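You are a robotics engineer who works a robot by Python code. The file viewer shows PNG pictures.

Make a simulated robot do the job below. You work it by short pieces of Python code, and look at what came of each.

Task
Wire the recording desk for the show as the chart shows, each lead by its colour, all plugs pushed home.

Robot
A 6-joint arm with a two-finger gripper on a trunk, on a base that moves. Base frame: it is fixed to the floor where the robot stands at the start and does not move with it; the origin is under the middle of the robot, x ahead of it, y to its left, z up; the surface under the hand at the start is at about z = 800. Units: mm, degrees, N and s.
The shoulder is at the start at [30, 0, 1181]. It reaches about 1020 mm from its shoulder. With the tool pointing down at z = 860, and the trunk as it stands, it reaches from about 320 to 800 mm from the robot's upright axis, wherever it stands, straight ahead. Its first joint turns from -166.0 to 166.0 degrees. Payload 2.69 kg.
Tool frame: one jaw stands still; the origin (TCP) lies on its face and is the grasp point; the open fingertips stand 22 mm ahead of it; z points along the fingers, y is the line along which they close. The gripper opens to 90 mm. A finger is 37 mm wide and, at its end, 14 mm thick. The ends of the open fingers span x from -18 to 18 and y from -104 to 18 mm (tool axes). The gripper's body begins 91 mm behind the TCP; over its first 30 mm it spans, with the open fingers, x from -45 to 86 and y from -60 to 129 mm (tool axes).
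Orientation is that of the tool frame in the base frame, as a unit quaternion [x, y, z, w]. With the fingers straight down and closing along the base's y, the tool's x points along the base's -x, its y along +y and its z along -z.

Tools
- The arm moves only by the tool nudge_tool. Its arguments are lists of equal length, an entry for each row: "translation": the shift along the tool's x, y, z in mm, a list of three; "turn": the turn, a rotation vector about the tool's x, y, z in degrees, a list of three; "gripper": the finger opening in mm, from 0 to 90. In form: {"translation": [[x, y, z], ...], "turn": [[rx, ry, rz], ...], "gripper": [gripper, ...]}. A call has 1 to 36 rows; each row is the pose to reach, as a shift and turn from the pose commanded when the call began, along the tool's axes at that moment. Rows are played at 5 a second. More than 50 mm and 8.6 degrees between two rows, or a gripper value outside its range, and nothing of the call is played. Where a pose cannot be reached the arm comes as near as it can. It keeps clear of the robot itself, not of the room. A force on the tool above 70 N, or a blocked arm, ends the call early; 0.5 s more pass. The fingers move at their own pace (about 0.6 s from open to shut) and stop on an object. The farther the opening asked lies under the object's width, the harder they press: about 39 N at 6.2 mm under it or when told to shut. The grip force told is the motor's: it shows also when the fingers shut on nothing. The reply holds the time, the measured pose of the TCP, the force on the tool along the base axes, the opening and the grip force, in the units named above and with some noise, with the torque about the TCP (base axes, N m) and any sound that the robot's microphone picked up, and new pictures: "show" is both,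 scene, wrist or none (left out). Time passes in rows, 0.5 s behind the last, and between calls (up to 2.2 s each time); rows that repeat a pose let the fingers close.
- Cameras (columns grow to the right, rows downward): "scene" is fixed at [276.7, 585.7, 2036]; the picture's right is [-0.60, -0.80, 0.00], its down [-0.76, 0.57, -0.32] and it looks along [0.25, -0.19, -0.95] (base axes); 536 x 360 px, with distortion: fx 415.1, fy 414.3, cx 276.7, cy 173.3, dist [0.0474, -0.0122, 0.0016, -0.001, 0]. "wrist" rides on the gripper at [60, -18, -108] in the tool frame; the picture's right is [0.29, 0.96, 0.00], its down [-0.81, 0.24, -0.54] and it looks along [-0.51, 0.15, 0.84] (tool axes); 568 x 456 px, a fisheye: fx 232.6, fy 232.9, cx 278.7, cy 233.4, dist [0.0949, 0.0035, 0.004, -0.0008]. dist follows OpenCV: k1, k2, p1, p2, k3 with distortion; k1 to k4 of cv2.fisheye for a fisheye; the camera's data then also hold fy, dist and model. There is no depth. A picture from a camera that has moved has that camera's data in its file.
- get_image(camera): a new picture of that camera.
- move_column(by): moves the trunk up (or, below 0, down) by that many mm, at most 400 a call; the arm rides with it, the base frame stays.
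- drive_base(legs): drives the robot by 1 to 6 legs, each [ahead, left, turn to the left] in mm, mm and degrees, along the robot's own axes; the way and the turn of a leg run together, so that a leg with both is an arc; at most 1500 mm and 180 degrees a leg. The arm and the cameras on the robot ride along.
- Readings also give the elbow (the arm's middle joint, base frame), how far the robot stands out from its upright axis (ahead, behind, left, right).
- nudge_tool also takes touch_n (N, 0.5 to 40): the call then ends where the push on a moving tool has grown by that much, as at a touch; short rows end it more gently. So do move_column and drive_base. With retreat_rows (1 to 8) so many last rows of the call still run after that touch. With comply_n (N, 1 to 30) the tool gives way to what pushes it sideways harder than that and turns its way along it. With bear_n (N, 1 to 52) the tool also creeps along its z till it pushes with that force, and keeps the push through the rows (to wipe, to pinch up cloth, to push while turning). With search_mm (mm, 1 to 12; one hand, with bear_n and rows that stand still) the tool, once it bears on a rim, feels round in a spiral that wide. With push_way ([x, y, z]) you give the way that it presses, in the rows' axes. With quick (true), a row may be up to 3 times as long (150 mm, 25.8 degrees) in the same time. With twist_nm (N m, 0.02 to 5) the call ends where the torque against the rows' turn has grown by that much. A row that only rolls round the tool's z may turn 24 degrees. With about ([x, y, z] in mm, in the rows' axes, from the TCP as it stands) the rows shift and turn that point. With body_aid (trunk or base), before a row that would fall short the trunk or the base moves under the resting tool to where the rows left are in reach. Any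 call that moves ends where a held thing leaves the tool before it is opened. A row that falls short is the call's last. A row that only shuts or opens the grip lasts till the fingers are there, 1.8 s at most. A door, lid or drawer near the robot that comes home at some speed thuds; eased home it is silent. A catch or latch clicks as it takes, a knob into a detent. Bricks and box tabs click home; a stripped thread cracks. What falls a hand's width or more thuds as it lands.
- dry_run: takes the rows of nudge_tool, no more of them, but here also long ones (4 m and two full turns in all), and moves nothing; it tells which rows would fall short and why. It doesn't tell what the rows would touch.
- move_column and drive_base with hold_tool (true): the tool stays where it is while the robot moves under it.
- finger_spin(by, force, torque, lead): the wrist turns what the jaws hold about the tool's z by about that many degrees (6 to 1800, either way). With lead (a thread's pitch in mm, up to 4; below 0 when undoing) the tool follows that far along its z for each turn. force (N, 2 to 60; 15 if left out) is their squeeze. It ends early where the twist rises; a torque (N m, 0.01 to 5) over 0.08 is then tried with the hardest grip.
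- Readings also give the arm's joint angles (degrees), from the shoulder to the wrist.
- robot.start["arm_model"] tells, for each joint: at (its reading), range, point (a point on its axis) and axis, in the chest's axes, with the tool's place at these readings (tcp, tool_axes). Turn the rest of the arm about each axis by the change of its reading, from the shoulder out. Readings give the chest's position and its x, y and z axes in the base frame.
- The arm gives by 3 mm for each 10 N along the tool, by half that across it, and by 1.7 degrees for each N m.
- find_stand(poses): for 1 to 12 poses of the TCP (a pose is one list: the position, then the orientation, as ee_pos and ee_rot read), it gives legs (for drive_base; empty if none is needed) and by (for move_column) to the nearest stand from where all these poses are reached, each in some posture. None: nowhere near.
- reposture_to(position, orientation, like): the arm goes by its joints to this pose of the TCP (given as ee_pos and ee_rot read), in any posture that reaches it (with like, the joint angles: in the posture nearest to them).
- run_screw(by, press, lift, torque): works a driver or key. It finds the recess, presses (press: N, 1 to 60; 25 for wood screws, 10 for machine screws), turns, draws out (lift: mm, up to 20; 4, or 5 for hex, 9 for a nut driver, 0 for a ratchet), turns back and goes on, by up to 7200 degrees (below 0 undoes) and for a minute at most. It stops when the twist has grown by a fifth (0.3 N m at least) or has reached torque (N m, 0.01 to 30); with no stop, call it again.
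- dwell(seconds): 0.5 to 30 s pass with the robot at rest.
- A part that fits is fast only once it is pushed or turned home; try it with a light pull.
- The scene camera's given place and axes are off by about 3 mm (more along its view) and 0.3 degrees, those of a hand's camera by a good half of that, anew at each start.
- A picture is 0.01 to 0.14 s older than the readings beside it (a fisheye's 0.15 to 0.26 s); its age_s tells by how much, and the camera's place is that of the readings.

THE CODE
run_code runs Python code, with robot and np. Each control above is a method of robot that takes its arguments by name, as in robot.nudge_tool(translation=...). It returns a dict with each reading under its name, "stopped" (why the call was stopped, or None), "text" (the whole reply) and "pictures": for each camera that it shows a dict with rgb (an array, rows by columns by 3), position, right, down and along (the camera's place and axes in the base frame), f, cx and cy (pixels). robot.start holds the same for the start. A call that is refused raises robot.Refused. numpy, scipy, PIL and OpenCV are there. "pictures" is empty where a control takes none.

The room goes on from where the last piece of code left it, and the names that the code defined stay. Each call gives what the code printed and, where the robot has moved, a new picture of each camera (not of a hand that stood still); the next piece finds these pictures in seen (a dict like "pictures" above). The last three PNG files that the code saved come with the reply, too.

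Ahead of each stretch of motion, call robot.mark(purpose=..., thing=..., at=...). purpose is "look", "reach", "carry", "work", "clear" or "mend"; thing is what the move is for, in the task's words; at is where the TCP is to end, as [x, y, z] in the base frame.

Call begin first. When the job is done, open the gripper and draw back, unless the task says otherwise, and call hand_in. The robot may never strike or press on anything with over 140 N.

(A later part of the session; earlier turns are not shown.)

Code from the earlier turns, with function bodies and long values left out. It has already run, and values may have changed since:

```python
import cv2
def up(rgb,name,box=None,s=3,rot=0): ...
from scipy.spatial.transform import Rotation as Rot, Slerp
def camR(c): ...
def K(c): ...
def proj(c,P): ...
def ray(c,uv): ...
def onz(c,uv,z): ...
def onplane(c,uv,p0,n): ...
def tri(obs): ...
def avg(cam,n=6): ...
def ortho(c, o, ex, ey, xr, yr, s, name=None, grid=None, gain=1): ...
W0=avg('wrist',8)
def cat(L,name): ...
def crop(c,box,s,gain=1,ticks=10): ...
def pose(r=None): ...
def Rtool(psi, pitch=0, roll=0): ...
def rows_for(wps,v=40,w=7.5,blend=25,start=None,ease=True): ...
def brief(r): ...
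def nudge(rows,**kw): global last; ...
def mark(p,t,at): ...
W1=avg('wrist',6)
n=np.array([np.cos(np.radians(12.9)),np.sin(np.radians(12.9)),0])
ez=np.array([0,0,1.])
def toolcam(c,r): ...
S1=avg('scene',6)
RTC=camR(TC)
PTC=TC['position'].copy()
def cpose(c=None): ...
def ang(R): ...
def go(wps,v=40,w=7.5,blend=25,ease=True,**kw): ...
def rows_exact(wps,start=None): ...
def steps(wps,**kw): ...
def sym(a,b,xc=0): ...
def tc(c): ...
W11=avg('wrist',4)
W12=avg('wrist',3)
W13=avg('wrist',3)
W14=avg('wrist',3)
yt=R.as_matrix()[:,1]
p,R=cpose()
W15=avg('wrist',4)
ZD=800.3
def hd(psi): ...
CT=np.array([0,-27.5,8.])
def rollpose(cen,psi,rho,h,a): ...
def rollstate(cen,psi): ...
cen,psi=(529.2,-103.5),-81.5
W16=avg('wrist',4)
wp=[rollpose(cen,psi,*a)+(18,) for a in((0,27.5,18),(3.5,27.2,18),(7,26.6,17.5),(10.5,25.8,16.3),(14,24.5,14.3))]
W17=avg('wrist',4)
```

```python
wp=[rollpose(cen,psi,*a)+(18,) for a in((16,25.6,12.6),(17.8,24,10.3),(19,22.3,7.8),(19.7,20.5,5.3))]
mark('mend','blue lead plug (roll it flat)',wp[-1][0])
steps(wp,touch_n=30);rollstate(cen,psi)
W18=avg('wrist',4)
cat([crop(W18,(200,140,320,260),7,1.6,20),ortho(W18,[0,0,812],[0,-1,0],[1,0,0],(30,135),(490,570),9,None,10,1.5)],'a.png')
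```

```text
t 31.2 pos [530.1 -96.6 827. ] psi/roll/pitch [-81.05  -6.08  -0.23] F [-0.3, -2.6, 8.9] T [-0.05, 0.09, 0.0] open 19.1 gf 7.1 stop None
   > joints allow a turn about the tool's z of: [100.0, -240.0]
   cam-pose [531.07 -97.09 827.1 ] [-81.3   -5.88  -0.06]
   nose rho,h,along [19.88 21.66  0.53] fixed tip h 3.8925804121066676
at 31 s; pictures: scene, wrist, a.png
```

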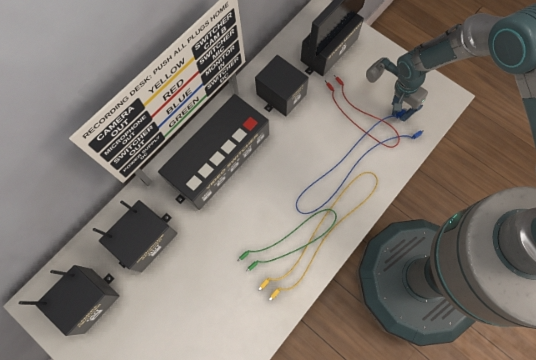

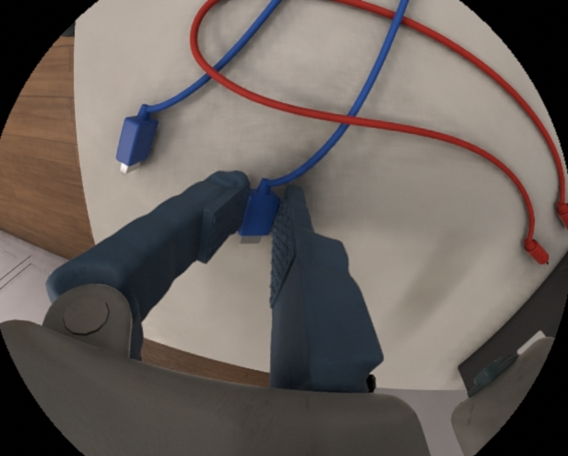

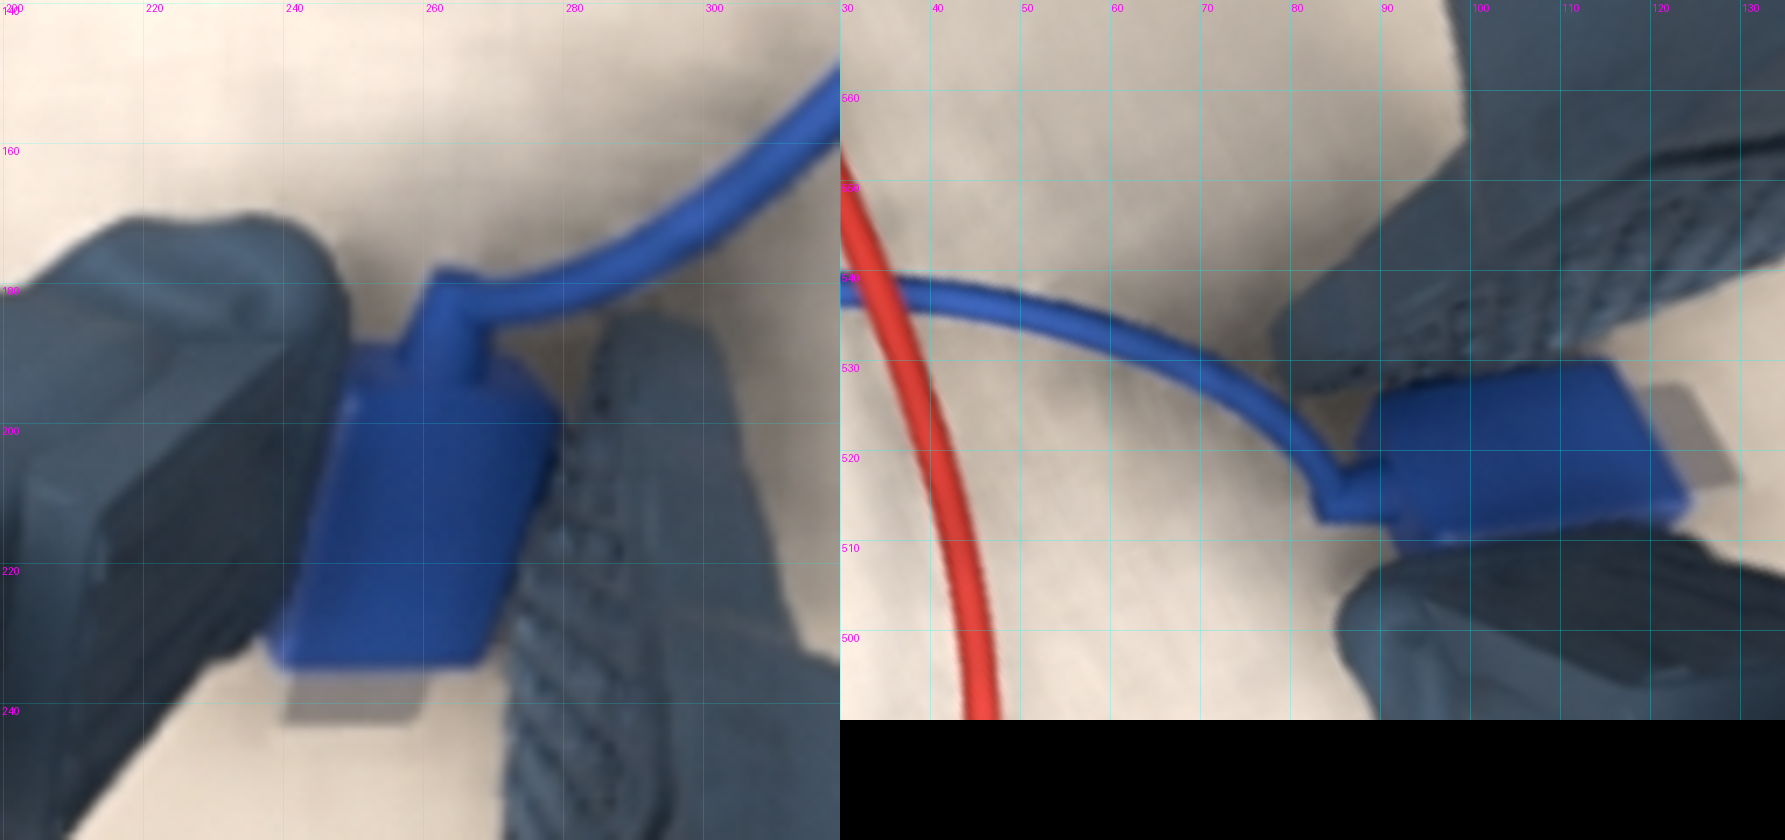

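```python
wp=[rollpose(cen,psi,*a)+(18,) for a in((21.5,19.7,3.5),(22.7,17.7,1),(23.4,16,-1),(23.8,15,-3))]
mark('mend','blue lead plug (roll it flat)',wp[-1][0])
steps(wp,touch_n=30);rollstate(cen,psi)
W19=avg('wrist',4)
cat([crop(W19,(200,140,320,260),7,1.6,20),ortho(W19,[0,0,812],[0,-1,0],[1,0,0],(30,135),(490,570),9,None,10,1.5)],'a.png')
```

```text
t 32.4 pos [525.1 -98.2 824.8] psi/roll/pitch [-81.57   3.19  -0.33] F [-2.5, -0.3, 7.0] T [-0.03, 0.07, 0.0] open 19.8 gf 9.0 stop None
   > joints allow a turn about the tool's z of: [110.0, -240.0]
   cam-pose [524.13 -96.58 825.11] [-81.75   3.33  -0.19]
   nose rho,h,along [25.48 15.22 -1.24] fixed tip h 3.4243712622032945
at 32 s; pictures: scene, wrist, a.png
```

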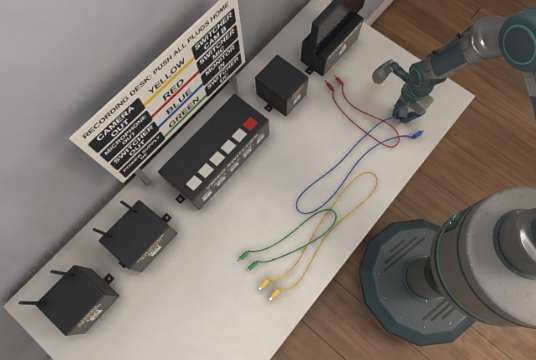

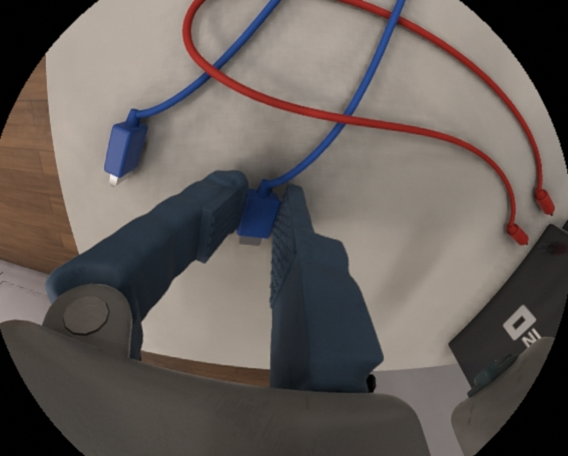

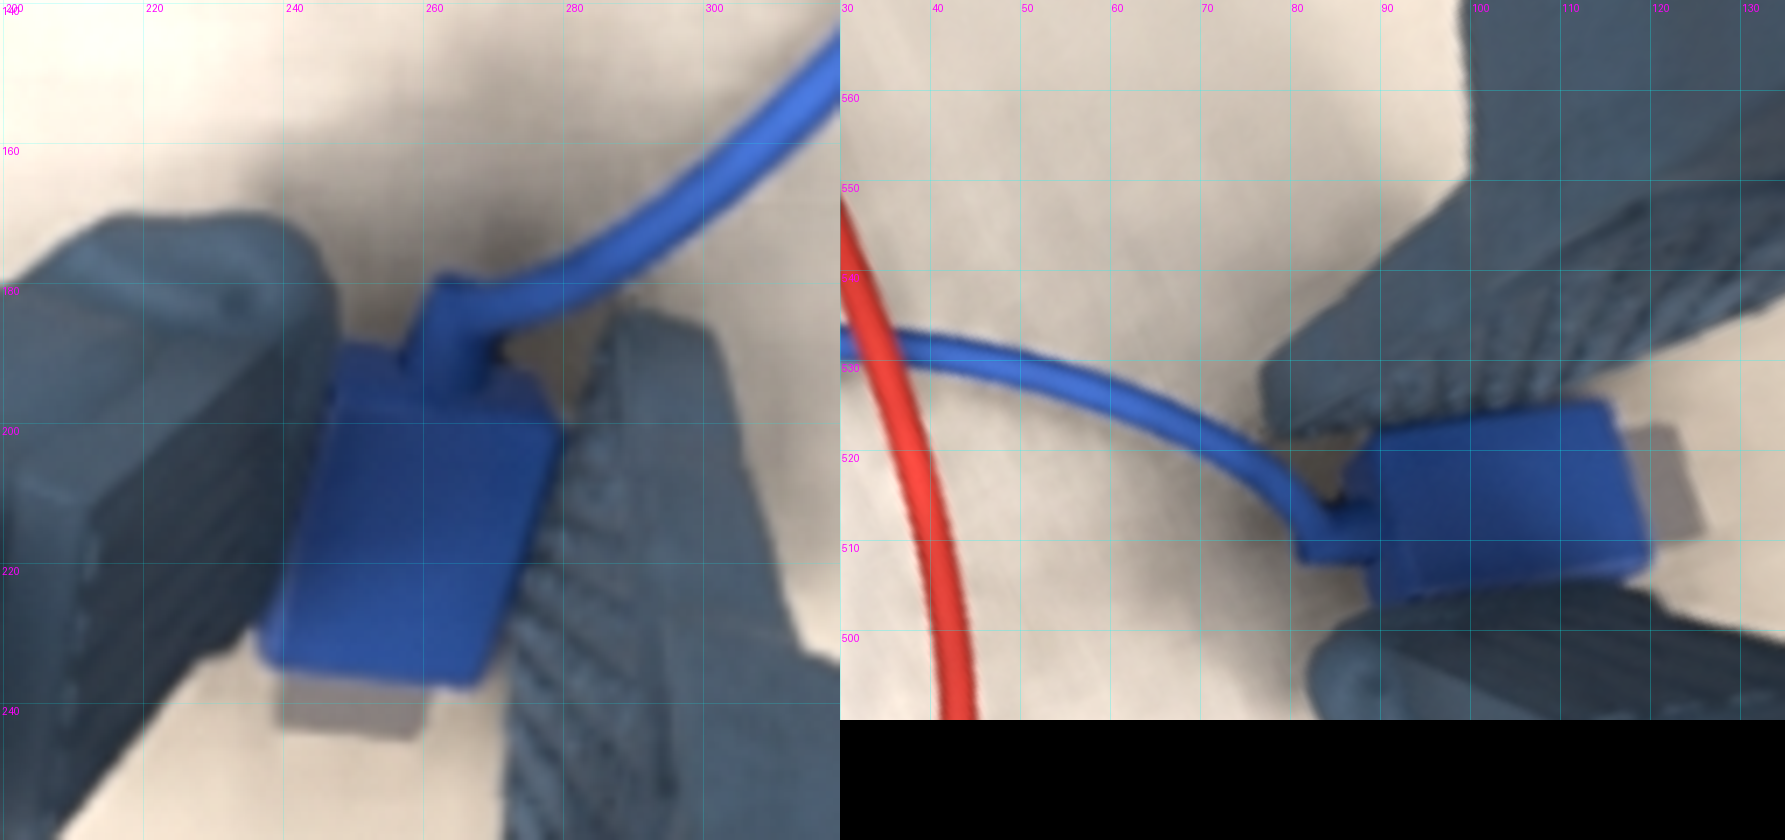

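```python
wp=[rollpose(cen,psi,*a)+(18,) for a in((25.8,13.3,-5),(26,11.6,-6.5),(26,10.2,-8))]
mark('mend','blue lead plug (roll it flat)',wp[-1][0])
steps(wp,touch_n=30);rollstate(cen,psi)
W20=avg('wrist',4)
def topview(c,cen,psi,z,s=12,xr=(-35,35),yr=(-25,25),g=5,gain=1.6):
    f,lf=hd(psi);return ortho(c,[cen[0],cen[1],z],f,lf,xr,yr,s,None,g,gain)
cat([crop(W20,(200,140,320,260),7,1.6,20),topview(W20,(514,-104),ang(cpose()[1])[0],ZD+11)],'a.png')
```

```text
t 33.5 pos [523.3 -97.4 822.8] psi/roll/pitch [-81.16   7.5   -0.23] F [-1.5, 2.3, 14.4] T [0.0, 0.24, -0.03] open 19.5 gf 13.7 stop None
   > joints allow a turn about the tool's z of: [130.0, -220.0]
   cam-pose [524.04 -95.19 823.89] [-81.4    7.61  -0.03]
   nose rho,h,along [24.57 12.02 -2.44] fixed tip h 3.1129104241765617
at 34 s; pictures: scene, wrist, a.png
```

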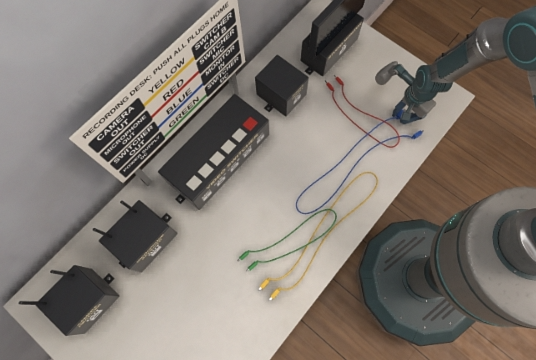

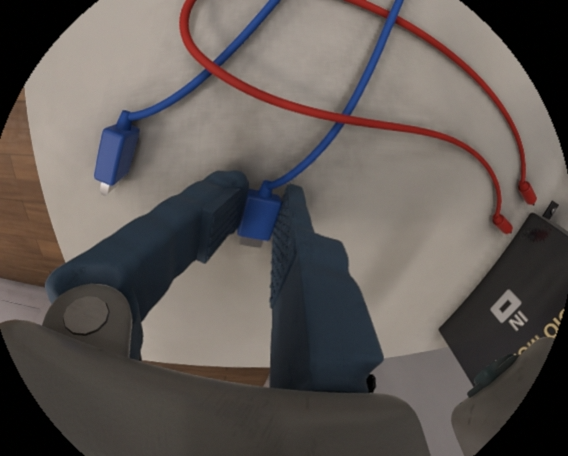

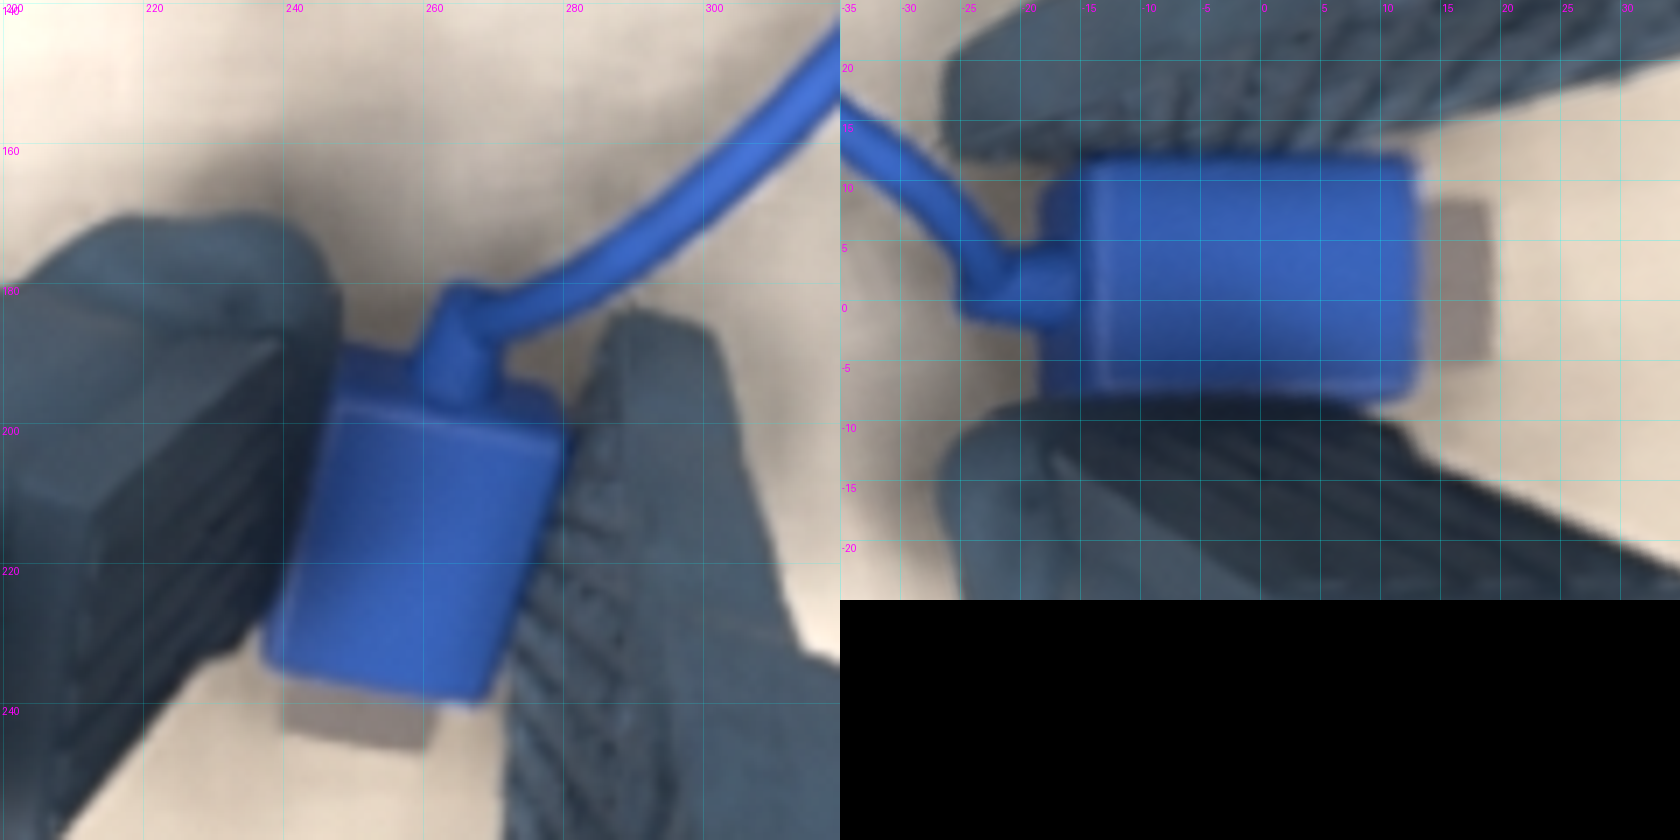

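```python
p,R=cpose()
mark('reach','blue lead plug',p)
steps([(p,None,10)])
W21=avg('wrist',6)
cat([topview(W,(514,-104),-81.4,ZD+11) for W in (W20,W21)],'a.png')
# socket views
def sockview(c,o,s=8,xr=(-30,30),yr=(-22,34),nn=None,gain=1.3,g=5):
    nn=n if nn is None else nn
    return ortho(c,o,[nn[1],-nn[0],0],ez,xr,yr,s,None,g,gain)
o=np.array([801,-88,845.])
cat([sockview(W,o,5) for W in (W0,W1,W12,W13,W19,W21)],'b.png')
```

```text
t 34.1 pos [523.4 -97.5 822.7] psi/roll/pitch [-81.3    7.56   0.01] F [-2.0, 1.1, 12.2] T [0.09, 0.23, 0.0] open 19.0 gf 38.5 stop None
   > mean force: [-2.11, 2.16, 12.65]
   > joints allow a turn about the tool's z of: [130.0, -220.0]
   cam-pose [524.24 -96.17 823.1 ] [-81.5    7.61   0.08]
at 34 s; pictures: scene, wrist, a.png, b.png
```

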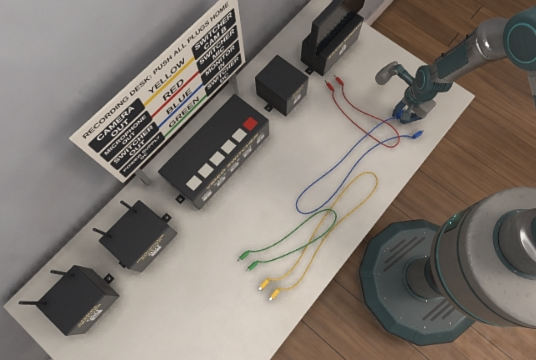

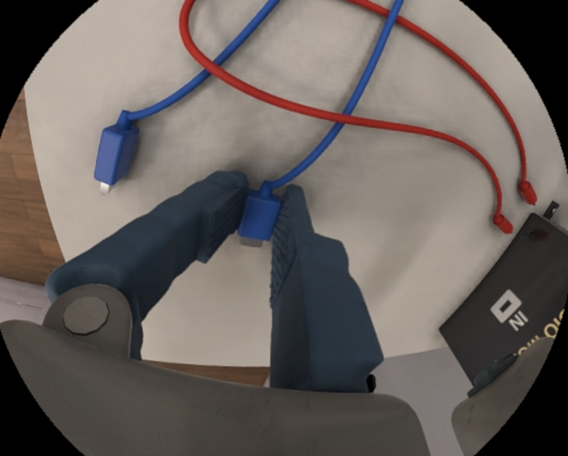

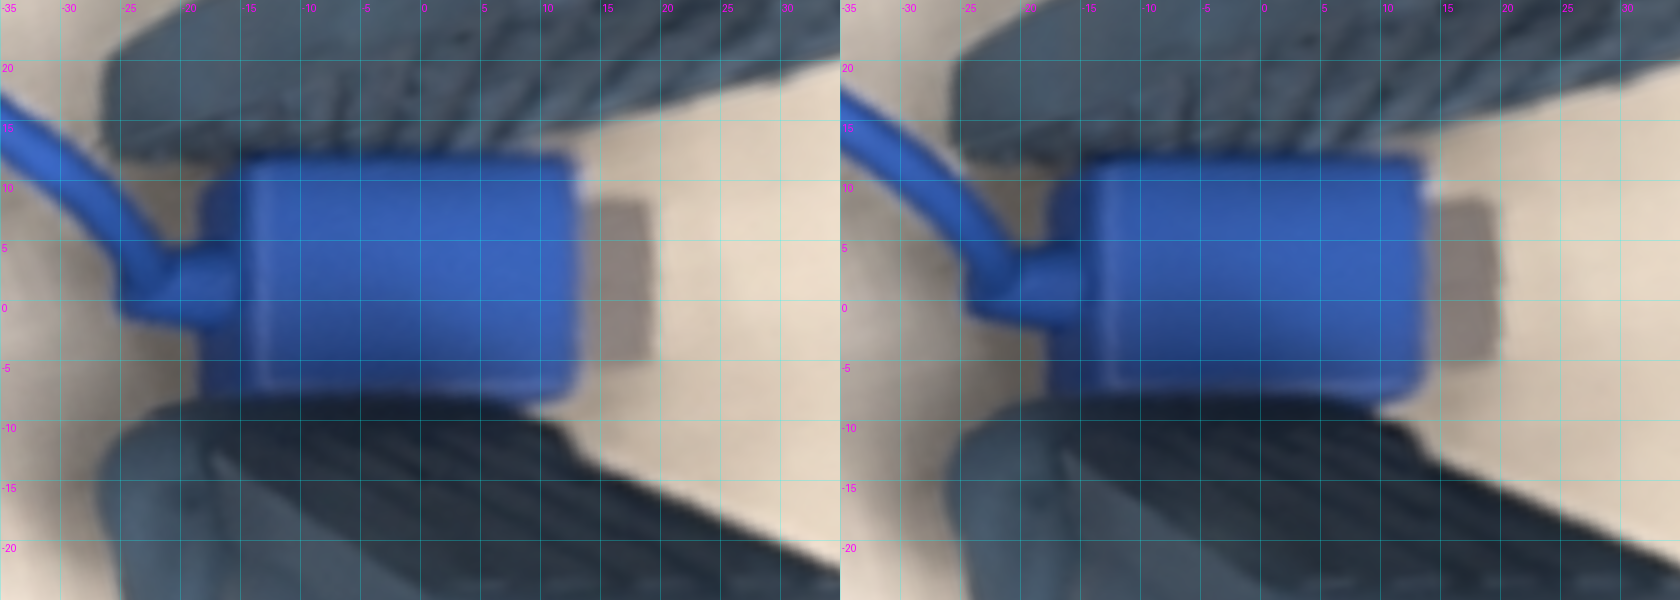

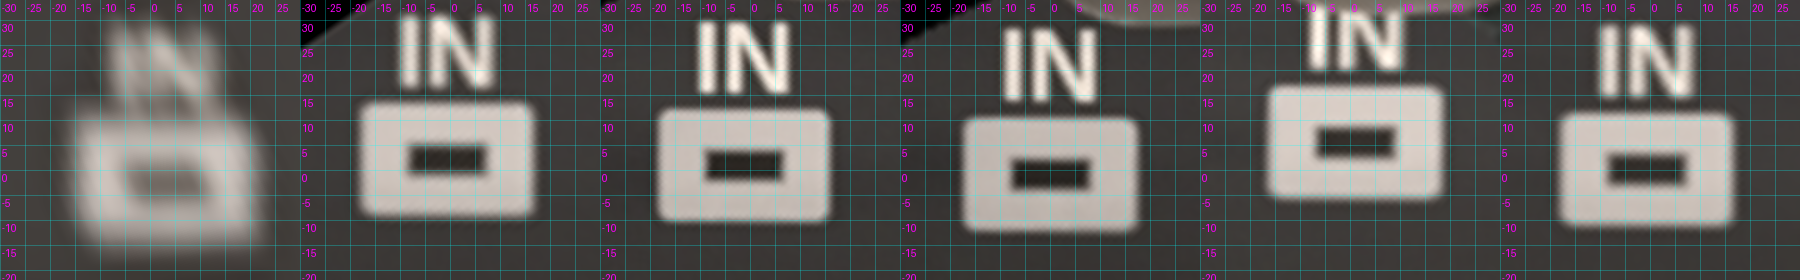

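```python
W22=avg('wrist',6)
def shift(a,b,box):
    A=cv2.cvtColor(a['rgb'].astype(np.float32),cv2.COLOR_RGB2GRAY)[box[1]:box[3],box[0]:box[2]];B=cv2.cvtColor(b['rgb'].astype(np.float32),cv2.COLOR_RGB2GRAY)[box[1]:box[3],box[0]:box[2]]
    M=np.eye(2,3,dtype=np.float32);cv2.findTransformECC(A,B,M,cv2.MOTION_TRANSLATION);return M[:,2]
B2=onz(W21,(116,155),815);SK=np.array([801,-88,845.])
for a,b in((W20,W21),(W21,W22)):
    print('B2',shift(a,b,(88,105,150,195)),proj(b,B2)-proj(a,B2),'sock',shift(a,b,(485,280,535,335)),proj(b,SK)-proj(a,SK),b['position']-a['position'],b['age_s'])
# B2's top face in several views
cat([topview(W,(433,-93),-93,ZD+21,5,(-30,30),(-15,15)) for W in (W11,W12,W13,W14,W15)],'a.png')
cat([topview(W,(433,-93),-93,ZD+21,5,(-30,30),(-15,15)) for W in (W16,W18,W19,W20,W22)],'b.png')
```

```text
B2 [-0.09 -0.2 ] [-0.9  -1.15] sock [0.15 0.05] [ 1.35 -0.43] [ 0.3 -0.7 -0.9] 0.225
B2 [0. 0.] [0. 0.] sock [ 0. -0.] [0. 0.] [0. 0. 0.] 0.225
at 34 s; pictures: a.png, b.png
```

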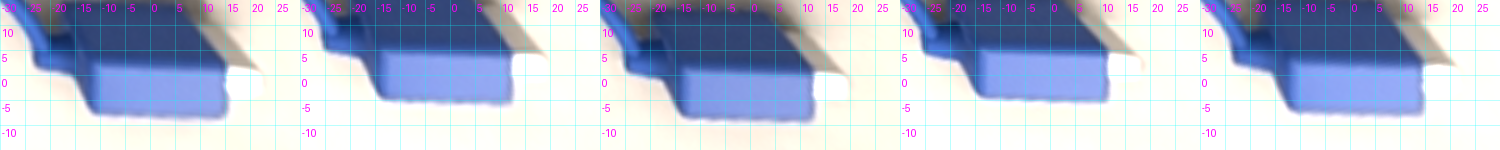

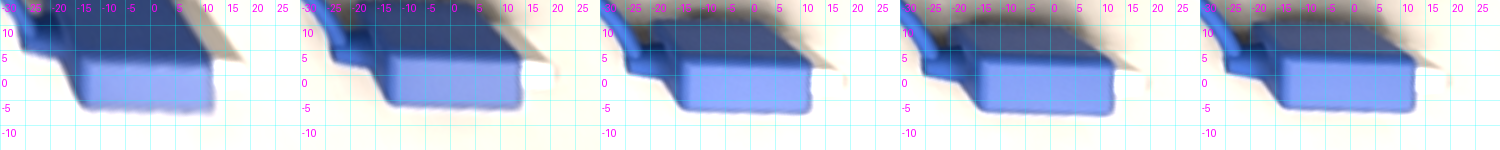

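```python
def camat(c,p,R):
    d=dict(c);M=R.as_matrix()@RTC;d['position']=np.array(p)+R.apply(PTC);d['right'],d['down'],d['along']=M.T;return d
log={1:([483.2,-101.8,886.4],[-92.92,.08,.08]),11:([545.8,-98.4,844.1],[-93.97,-.1,-.4]),12:([561.9,-97,837.6],[-85.7,-.73,-.11]),13:([543.1,-97.2,837.7],[-85.7,-.97,-.2]),14:([536.9,-98.5,823],[-85.86,-.64,-.19]),15:([542.9,-99.5,841.4],[-82.83,-9.91,-.13]),16:([550.8,-92.6,826.6],[-81.46,-18.21,.03]),18:([530.1,-96.6,827],[-81.05,-6.08,-.23]),19:([525.1,-98.2,824.8],[-81.57,3.19,-.33]),20:([523.3,-97.4,822.8],[-81.16,7.5,-.23]),22:([523.4,-97.5,822.7],[-81.3,7.56,.01])}
E={k:camat(globals()['W%d'%k],p,Rtool(a[0],a[2],a[1])) for k,(p,a) in log.items()}
cat([topview(E[k],(433,-93),-93,ZD+21,5,(-30,30),(-15,15)) for k in (11,12,13,14,15)],'a.png')
cat([topview(E[k],(433,-93),-93,ZD+21,5,(-30,30),(-15,15)) for k in (16,18,19,20,22)],'b.png')
cat([sockview(E[k],o,5) for k in (1,12,13,14,19,22)],'c.png')
print(np.array([toolcam(globals()['W%d'%k],dict(ee_pos=p,ee_rot=Rtool(a[0],a[2],a[1]).as_quat()))['position'] for k,(p,a) in log.items()]))
```

```text
[[  60.6   -16.16 -108.91]
 [  59.93  -18.63 -108.85]
 [  61.82  -17.9  -107.26]
 [  60.75  -17.94 -107.3 ]
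 [  60.45  -18.32 -108.7 ]
 [  60.44  -17.8  -110.04]
 [  59.97  -18.77 -109.55]
 [  59.47  -17.46 -108.12]
 [  61.85  -18.98 -108.27]
 [  62.35  -16.97 -108.8 ]
 [  61.19  -17.   -108.29]]
at 34 s; pictures: a.png, b.png, c.png
```

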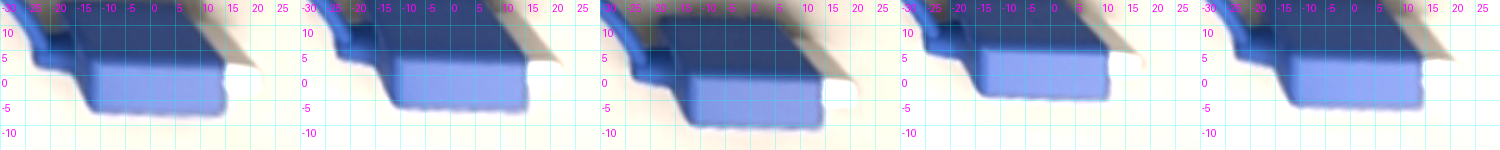

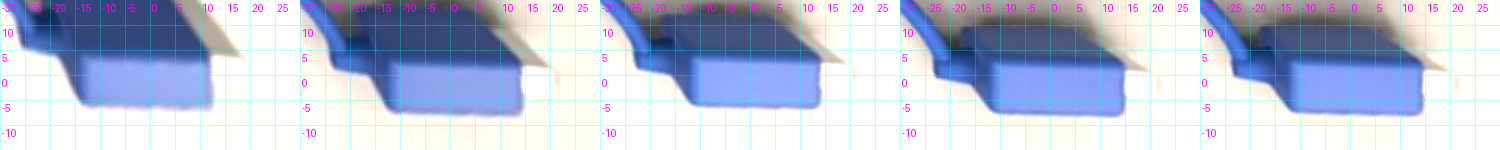

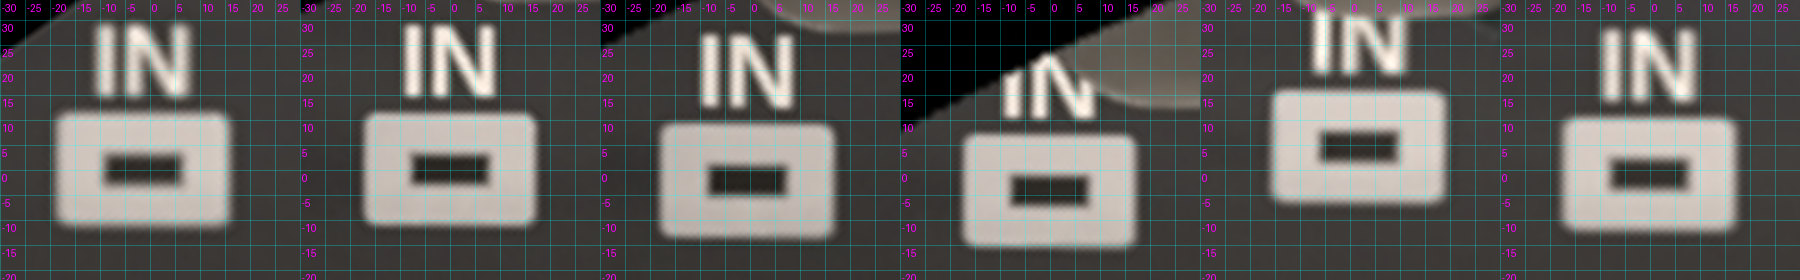

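```python
n,l=hd(12.8)
uv_=lambda P:np.array([P@n,P@l,P[2]])
print('front',uv_(onz(W0,(200.7,226.7),801)),'top front',uv_(onz(W0,(186.5,255.5),908)),'screen foot',uv_(onz(W0,(193.7,266.5),908)))
cat([crop(W0,(90,230,220,350),6,2,10),crop(S1,(290,0,380,85),9,1.8,10)],'a.png')
def inhand(c,tip,psi):
    p,R=cpose(c);return R.inv().apply(np.array(tip)-p),R.inv()*Rot.from_euler('z',psi,degrees=True)
f,lf=hd(-81.4)
tipT,RP=inhand(W21,np.array([514,-104,ZD+5.5])+22.5*f+2.1*lf,-81.4)
print(tipT)
def tcp_for(tip,psi,pitch=0,roll=0):
    R=Rot.from_euler('ZYX',[psi,-pitch,roll],degrees=True)*RP.inv();return np.array(tip)-R.apply(tipT),R
SK=np.array([801,-88,845.])
p,R=cpose()
wp=[(p+[8,-3,45],R,None),([640,-120,885],tcp_for(SK,-30)[1],None),tcp_for(SK-n*22,12.7)+(None,),tcp_for(SK+n*20,12.7)+(None,)]
rows=rows_for(wp,start=cpose());print(len(rows['turn']),robot.dry_run(**rows)['text'],wp[-1][0])
```

```text
front [ 762.17 -167.64  801.  ] top front [ 765.92 -167.48  908.  ] screen foot [ 793.8  -156.27  908.  ]
[-28.7  -11.36  15.98]
17 every row is in reach [790.47 -80.91 862.3 ]
at 34 s; pictures: scene, wrist, a.png
```

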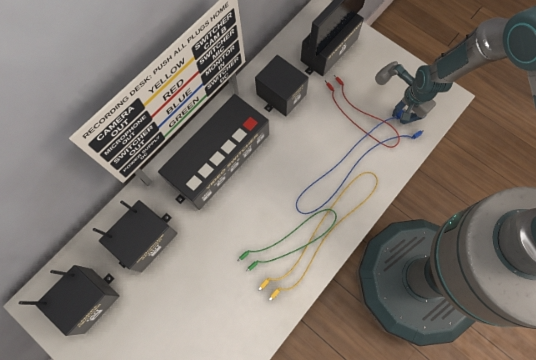

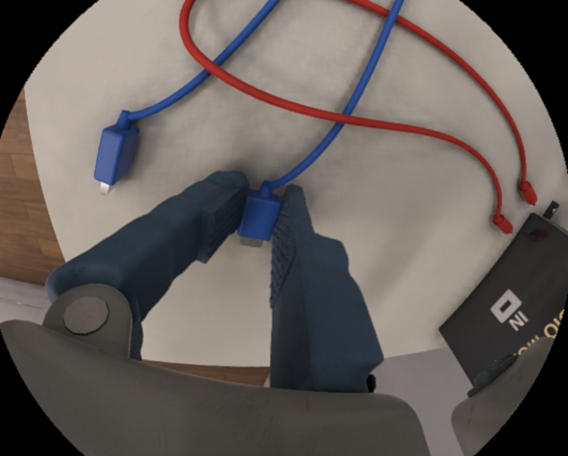

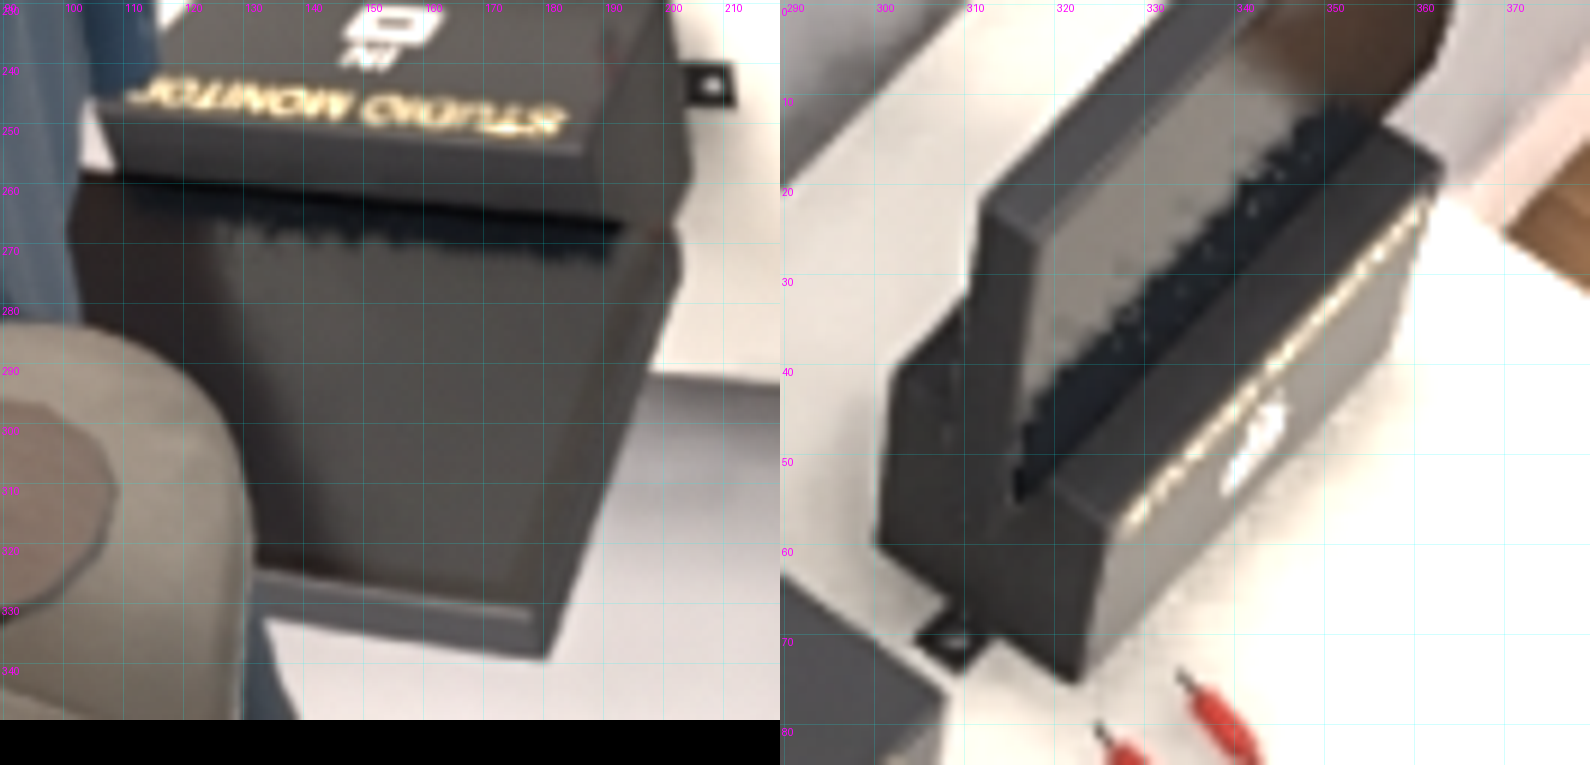

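```python
p,R=cpose()
pre=tcp_for(SK-n*20,12.7)
wp=[(p+[10,-8,40],R,None),([640,-135,868],tcp_for(SK,-25)[1],None),pre+(None,)]
mark('carry','blue lead plug to MONITOR IN',pre[0])
go(wp,v=30)
W23=avg('wrist',6)
cat([crop(W21,(200,160,320,300),6,1.6,20),crop(W23,(200,160,320,300),6,1.6,20)],'a.png')
cat([sockview(W23,SK,10,(-40,40),(-55,40))],'b.png')
```

```text
t 38.0 pos [750.6 -91.3 859.3] psi/roll/pitch [13.15  7.46  0.4 ] F [1.1, -0.6, -0.6] T [-0.01, -0.01, 0.02] open 19.0 gf 38.7 stop None
   > joints allow a turn about the tool's z of: [200.0, -140.0]
   cam-pose [751.8  -89.81 860.23] [12.97  7.65  0.56]
at 38 s; pictures: scene, wrist, a.png, b.png
```

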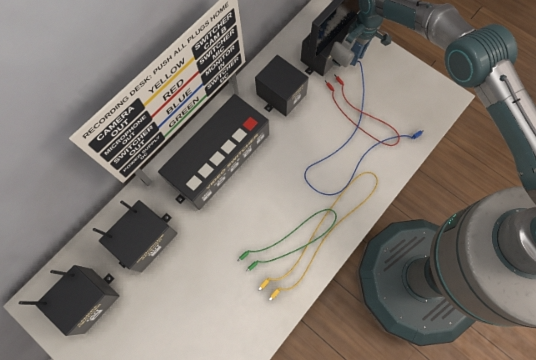

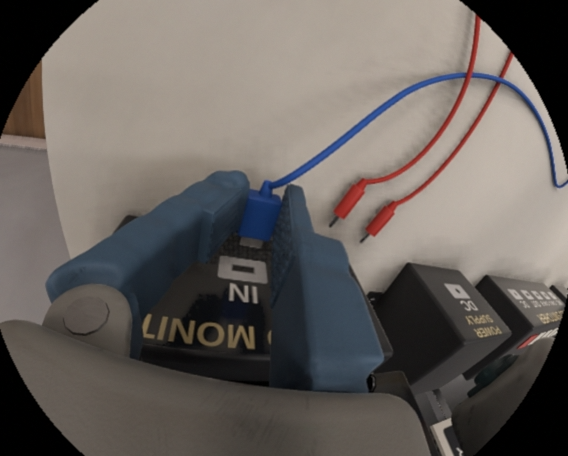

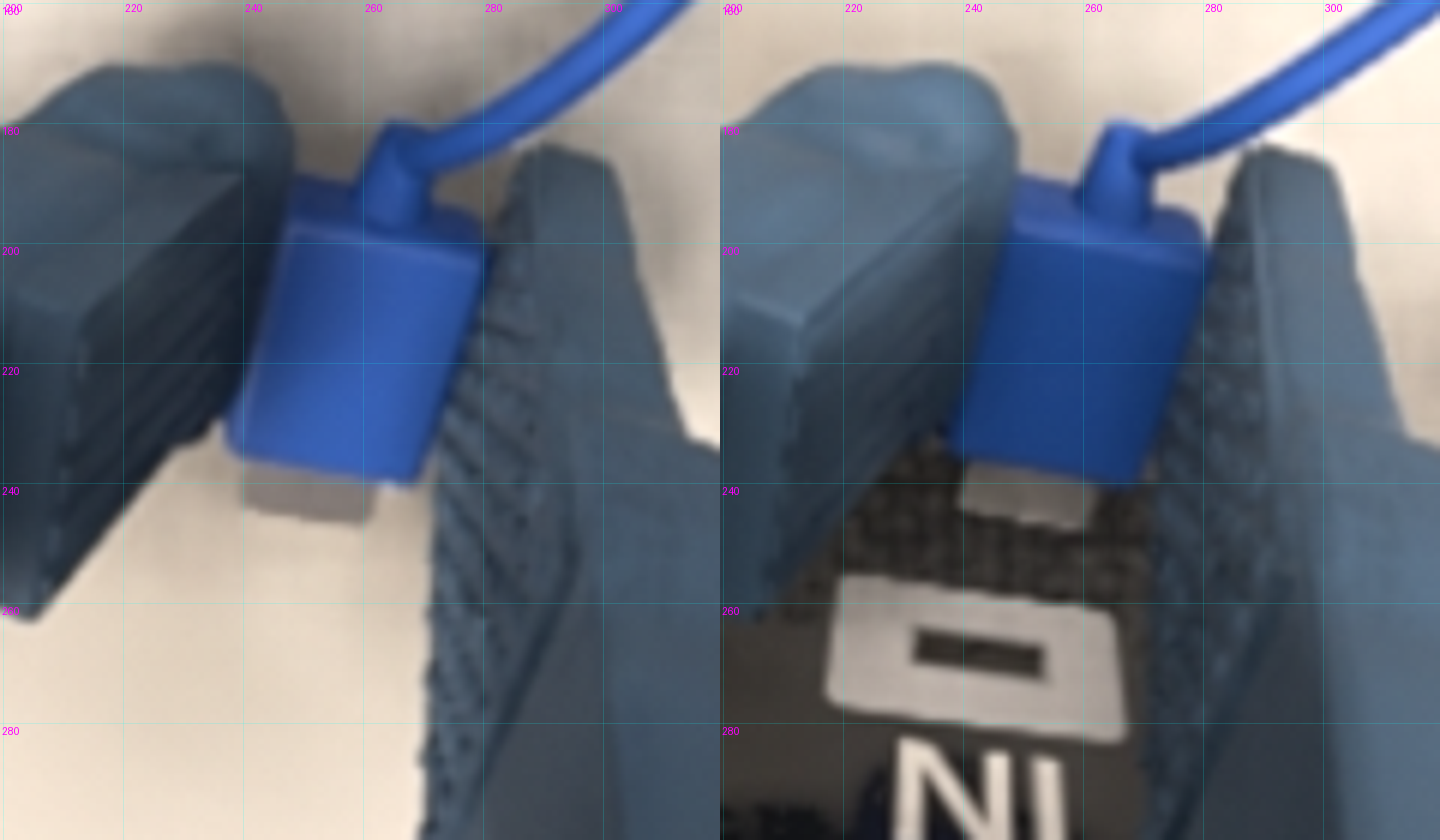

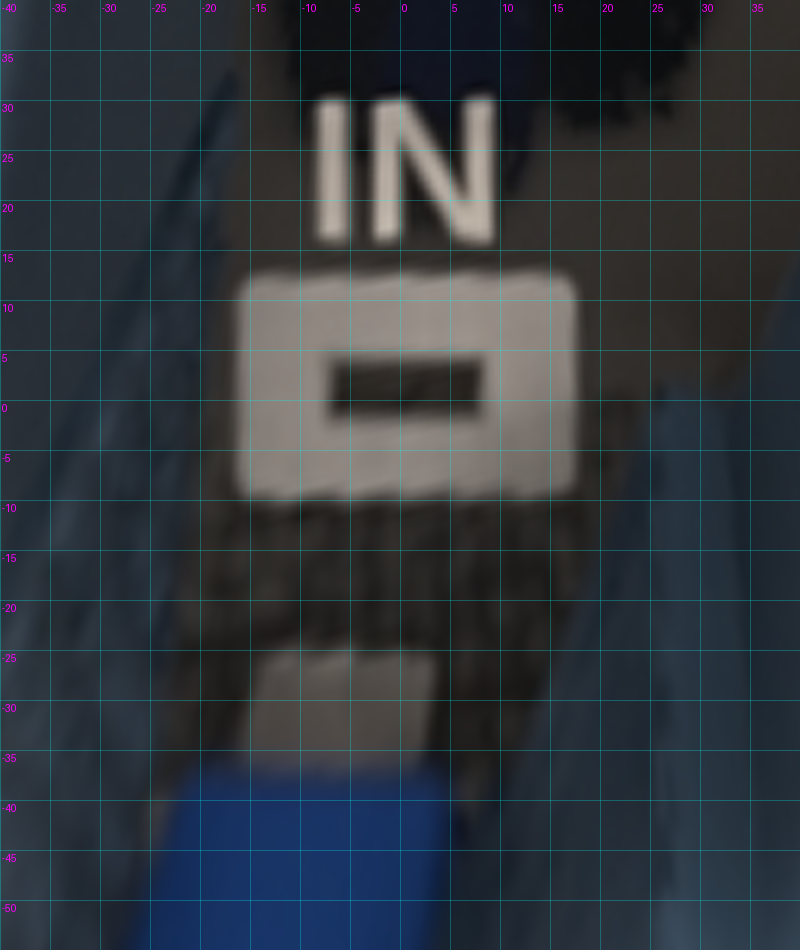

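```python
def tipnow(c=None):
    p,R=cpose(c);return p+R.apply(tipT)
def rel(S,psi,c=None):
    f,lf=hd(psi);d=tipnow(c)-S;return np.array([d@f,d@lf,d[2]])
S=SK-l*0.6+ez*0.8+n*0.5
print(rel(S,12.7))
wp=[tcp_for(S+n*d,12.7)+(None,) for d in(-13,-7,-4,-2,0,2,4,6,8)]
mark('work','blue lead plug into MONITOR IN',wp[-1][0])
steps(wp,touch_n=4);print(rel(S,12.7))
W24=avg('wrist',6)
cat([crop(W24,(200,160,320,300),6,1.6,20),sockview(W24,S,10,(-40,40),(-45,40))],'a.png')
```

```text
[-20.     0.62  -2.64]
t 40.0 pos [771.6 -85.6 861.9] psi/roll/pitch [12.67  7.82  0.18] F [-0.6, -0.4, 0.5] T [0.01, -0.08, -0.02] open 19.0 gf 38.6 stop stopped in row 6: the force on the tool changed by as much as was asked; the commanded pose now lies on the row's line, as far along as the tool got
   > joints allow a turn about the tool's z of: [190.0, -140.0]
   > stopped in row 6: the force on the tool changed by as much as was asked; the commanded pose now lies on the row's line, as far along as the tool got
   cam-pose [770.82 -85.32 860.98] [12.43  8.1   0.17]
[-0.64  0.71 -2.15]
at 40 s; pictures: scene, wrist, a.png
```

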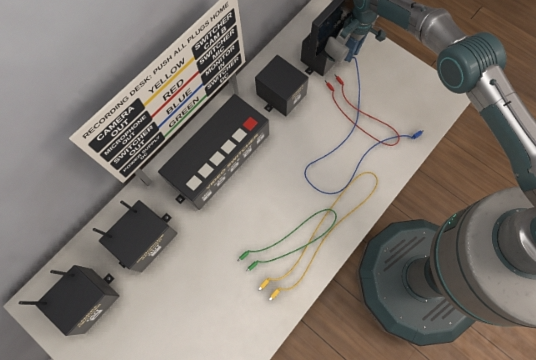

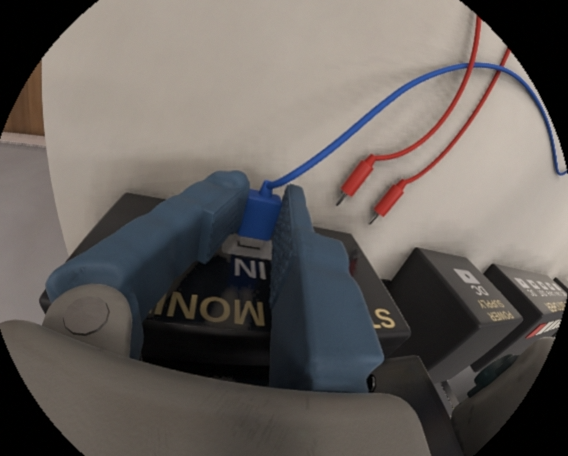

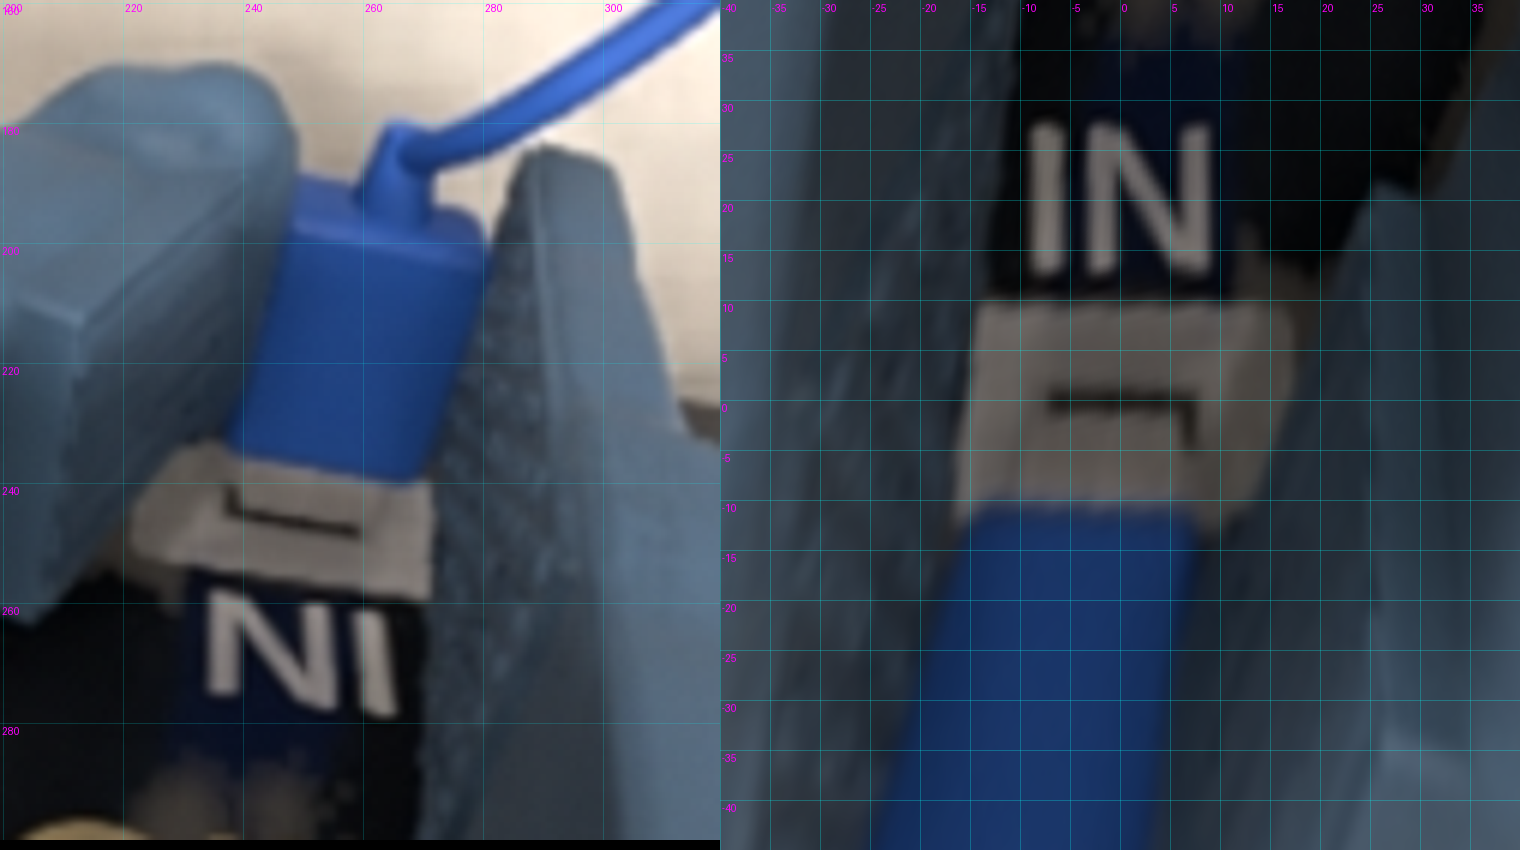

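```python
def relsteps(ds,g=None,**kw):
    p,R=cpose();return steps([(p+np.array(d,float),None,g) for d in ds],**kw)
c=-l*1.1+ez*1.0
mark('work','blue lead plug into MONITOR IN',cpose()[0]+c+n*9)
relsteps([c-n*0.3]+[c+n*d for d in(1.5,3.5,5.5,7.5,9.5,11)],touch_n=10);print(rel(S,12.7))
W25=avg('wrist',6)
cat([crop(W25,(200,160,320,300),6,1.6,20),sockview(W25,S,10,(-40,40),(-45,40),gain=1.8)],'a.png')
```

```text
t 41.9 pos [776.  -86.1 860.8] psi/roll/pitch [12.38  7.91 -0.64] F [0.0, 1.3, -1.2] T [0.01, 0.01, -0.02] open 19.0 gf 38.5 stop stopped in row 7: the force on the tool changed by as much as was asked; the commanded pose now lies on the row's line, as far along as the tool got
   > joints allow a turn about the tool's z of: [190.0, -140.0]
   > stopped in row 7: the force on the tool changed by as much as was asked; the commanded pose now lies on the row's line, as far along as the tool got
   cam-pose [776.94 -85.58 861.86] [12.26  7.97 -0.56]
[ 5.04 -0.96 -1.61]
at 42 s; pictures: scene, wrist, a.png
```

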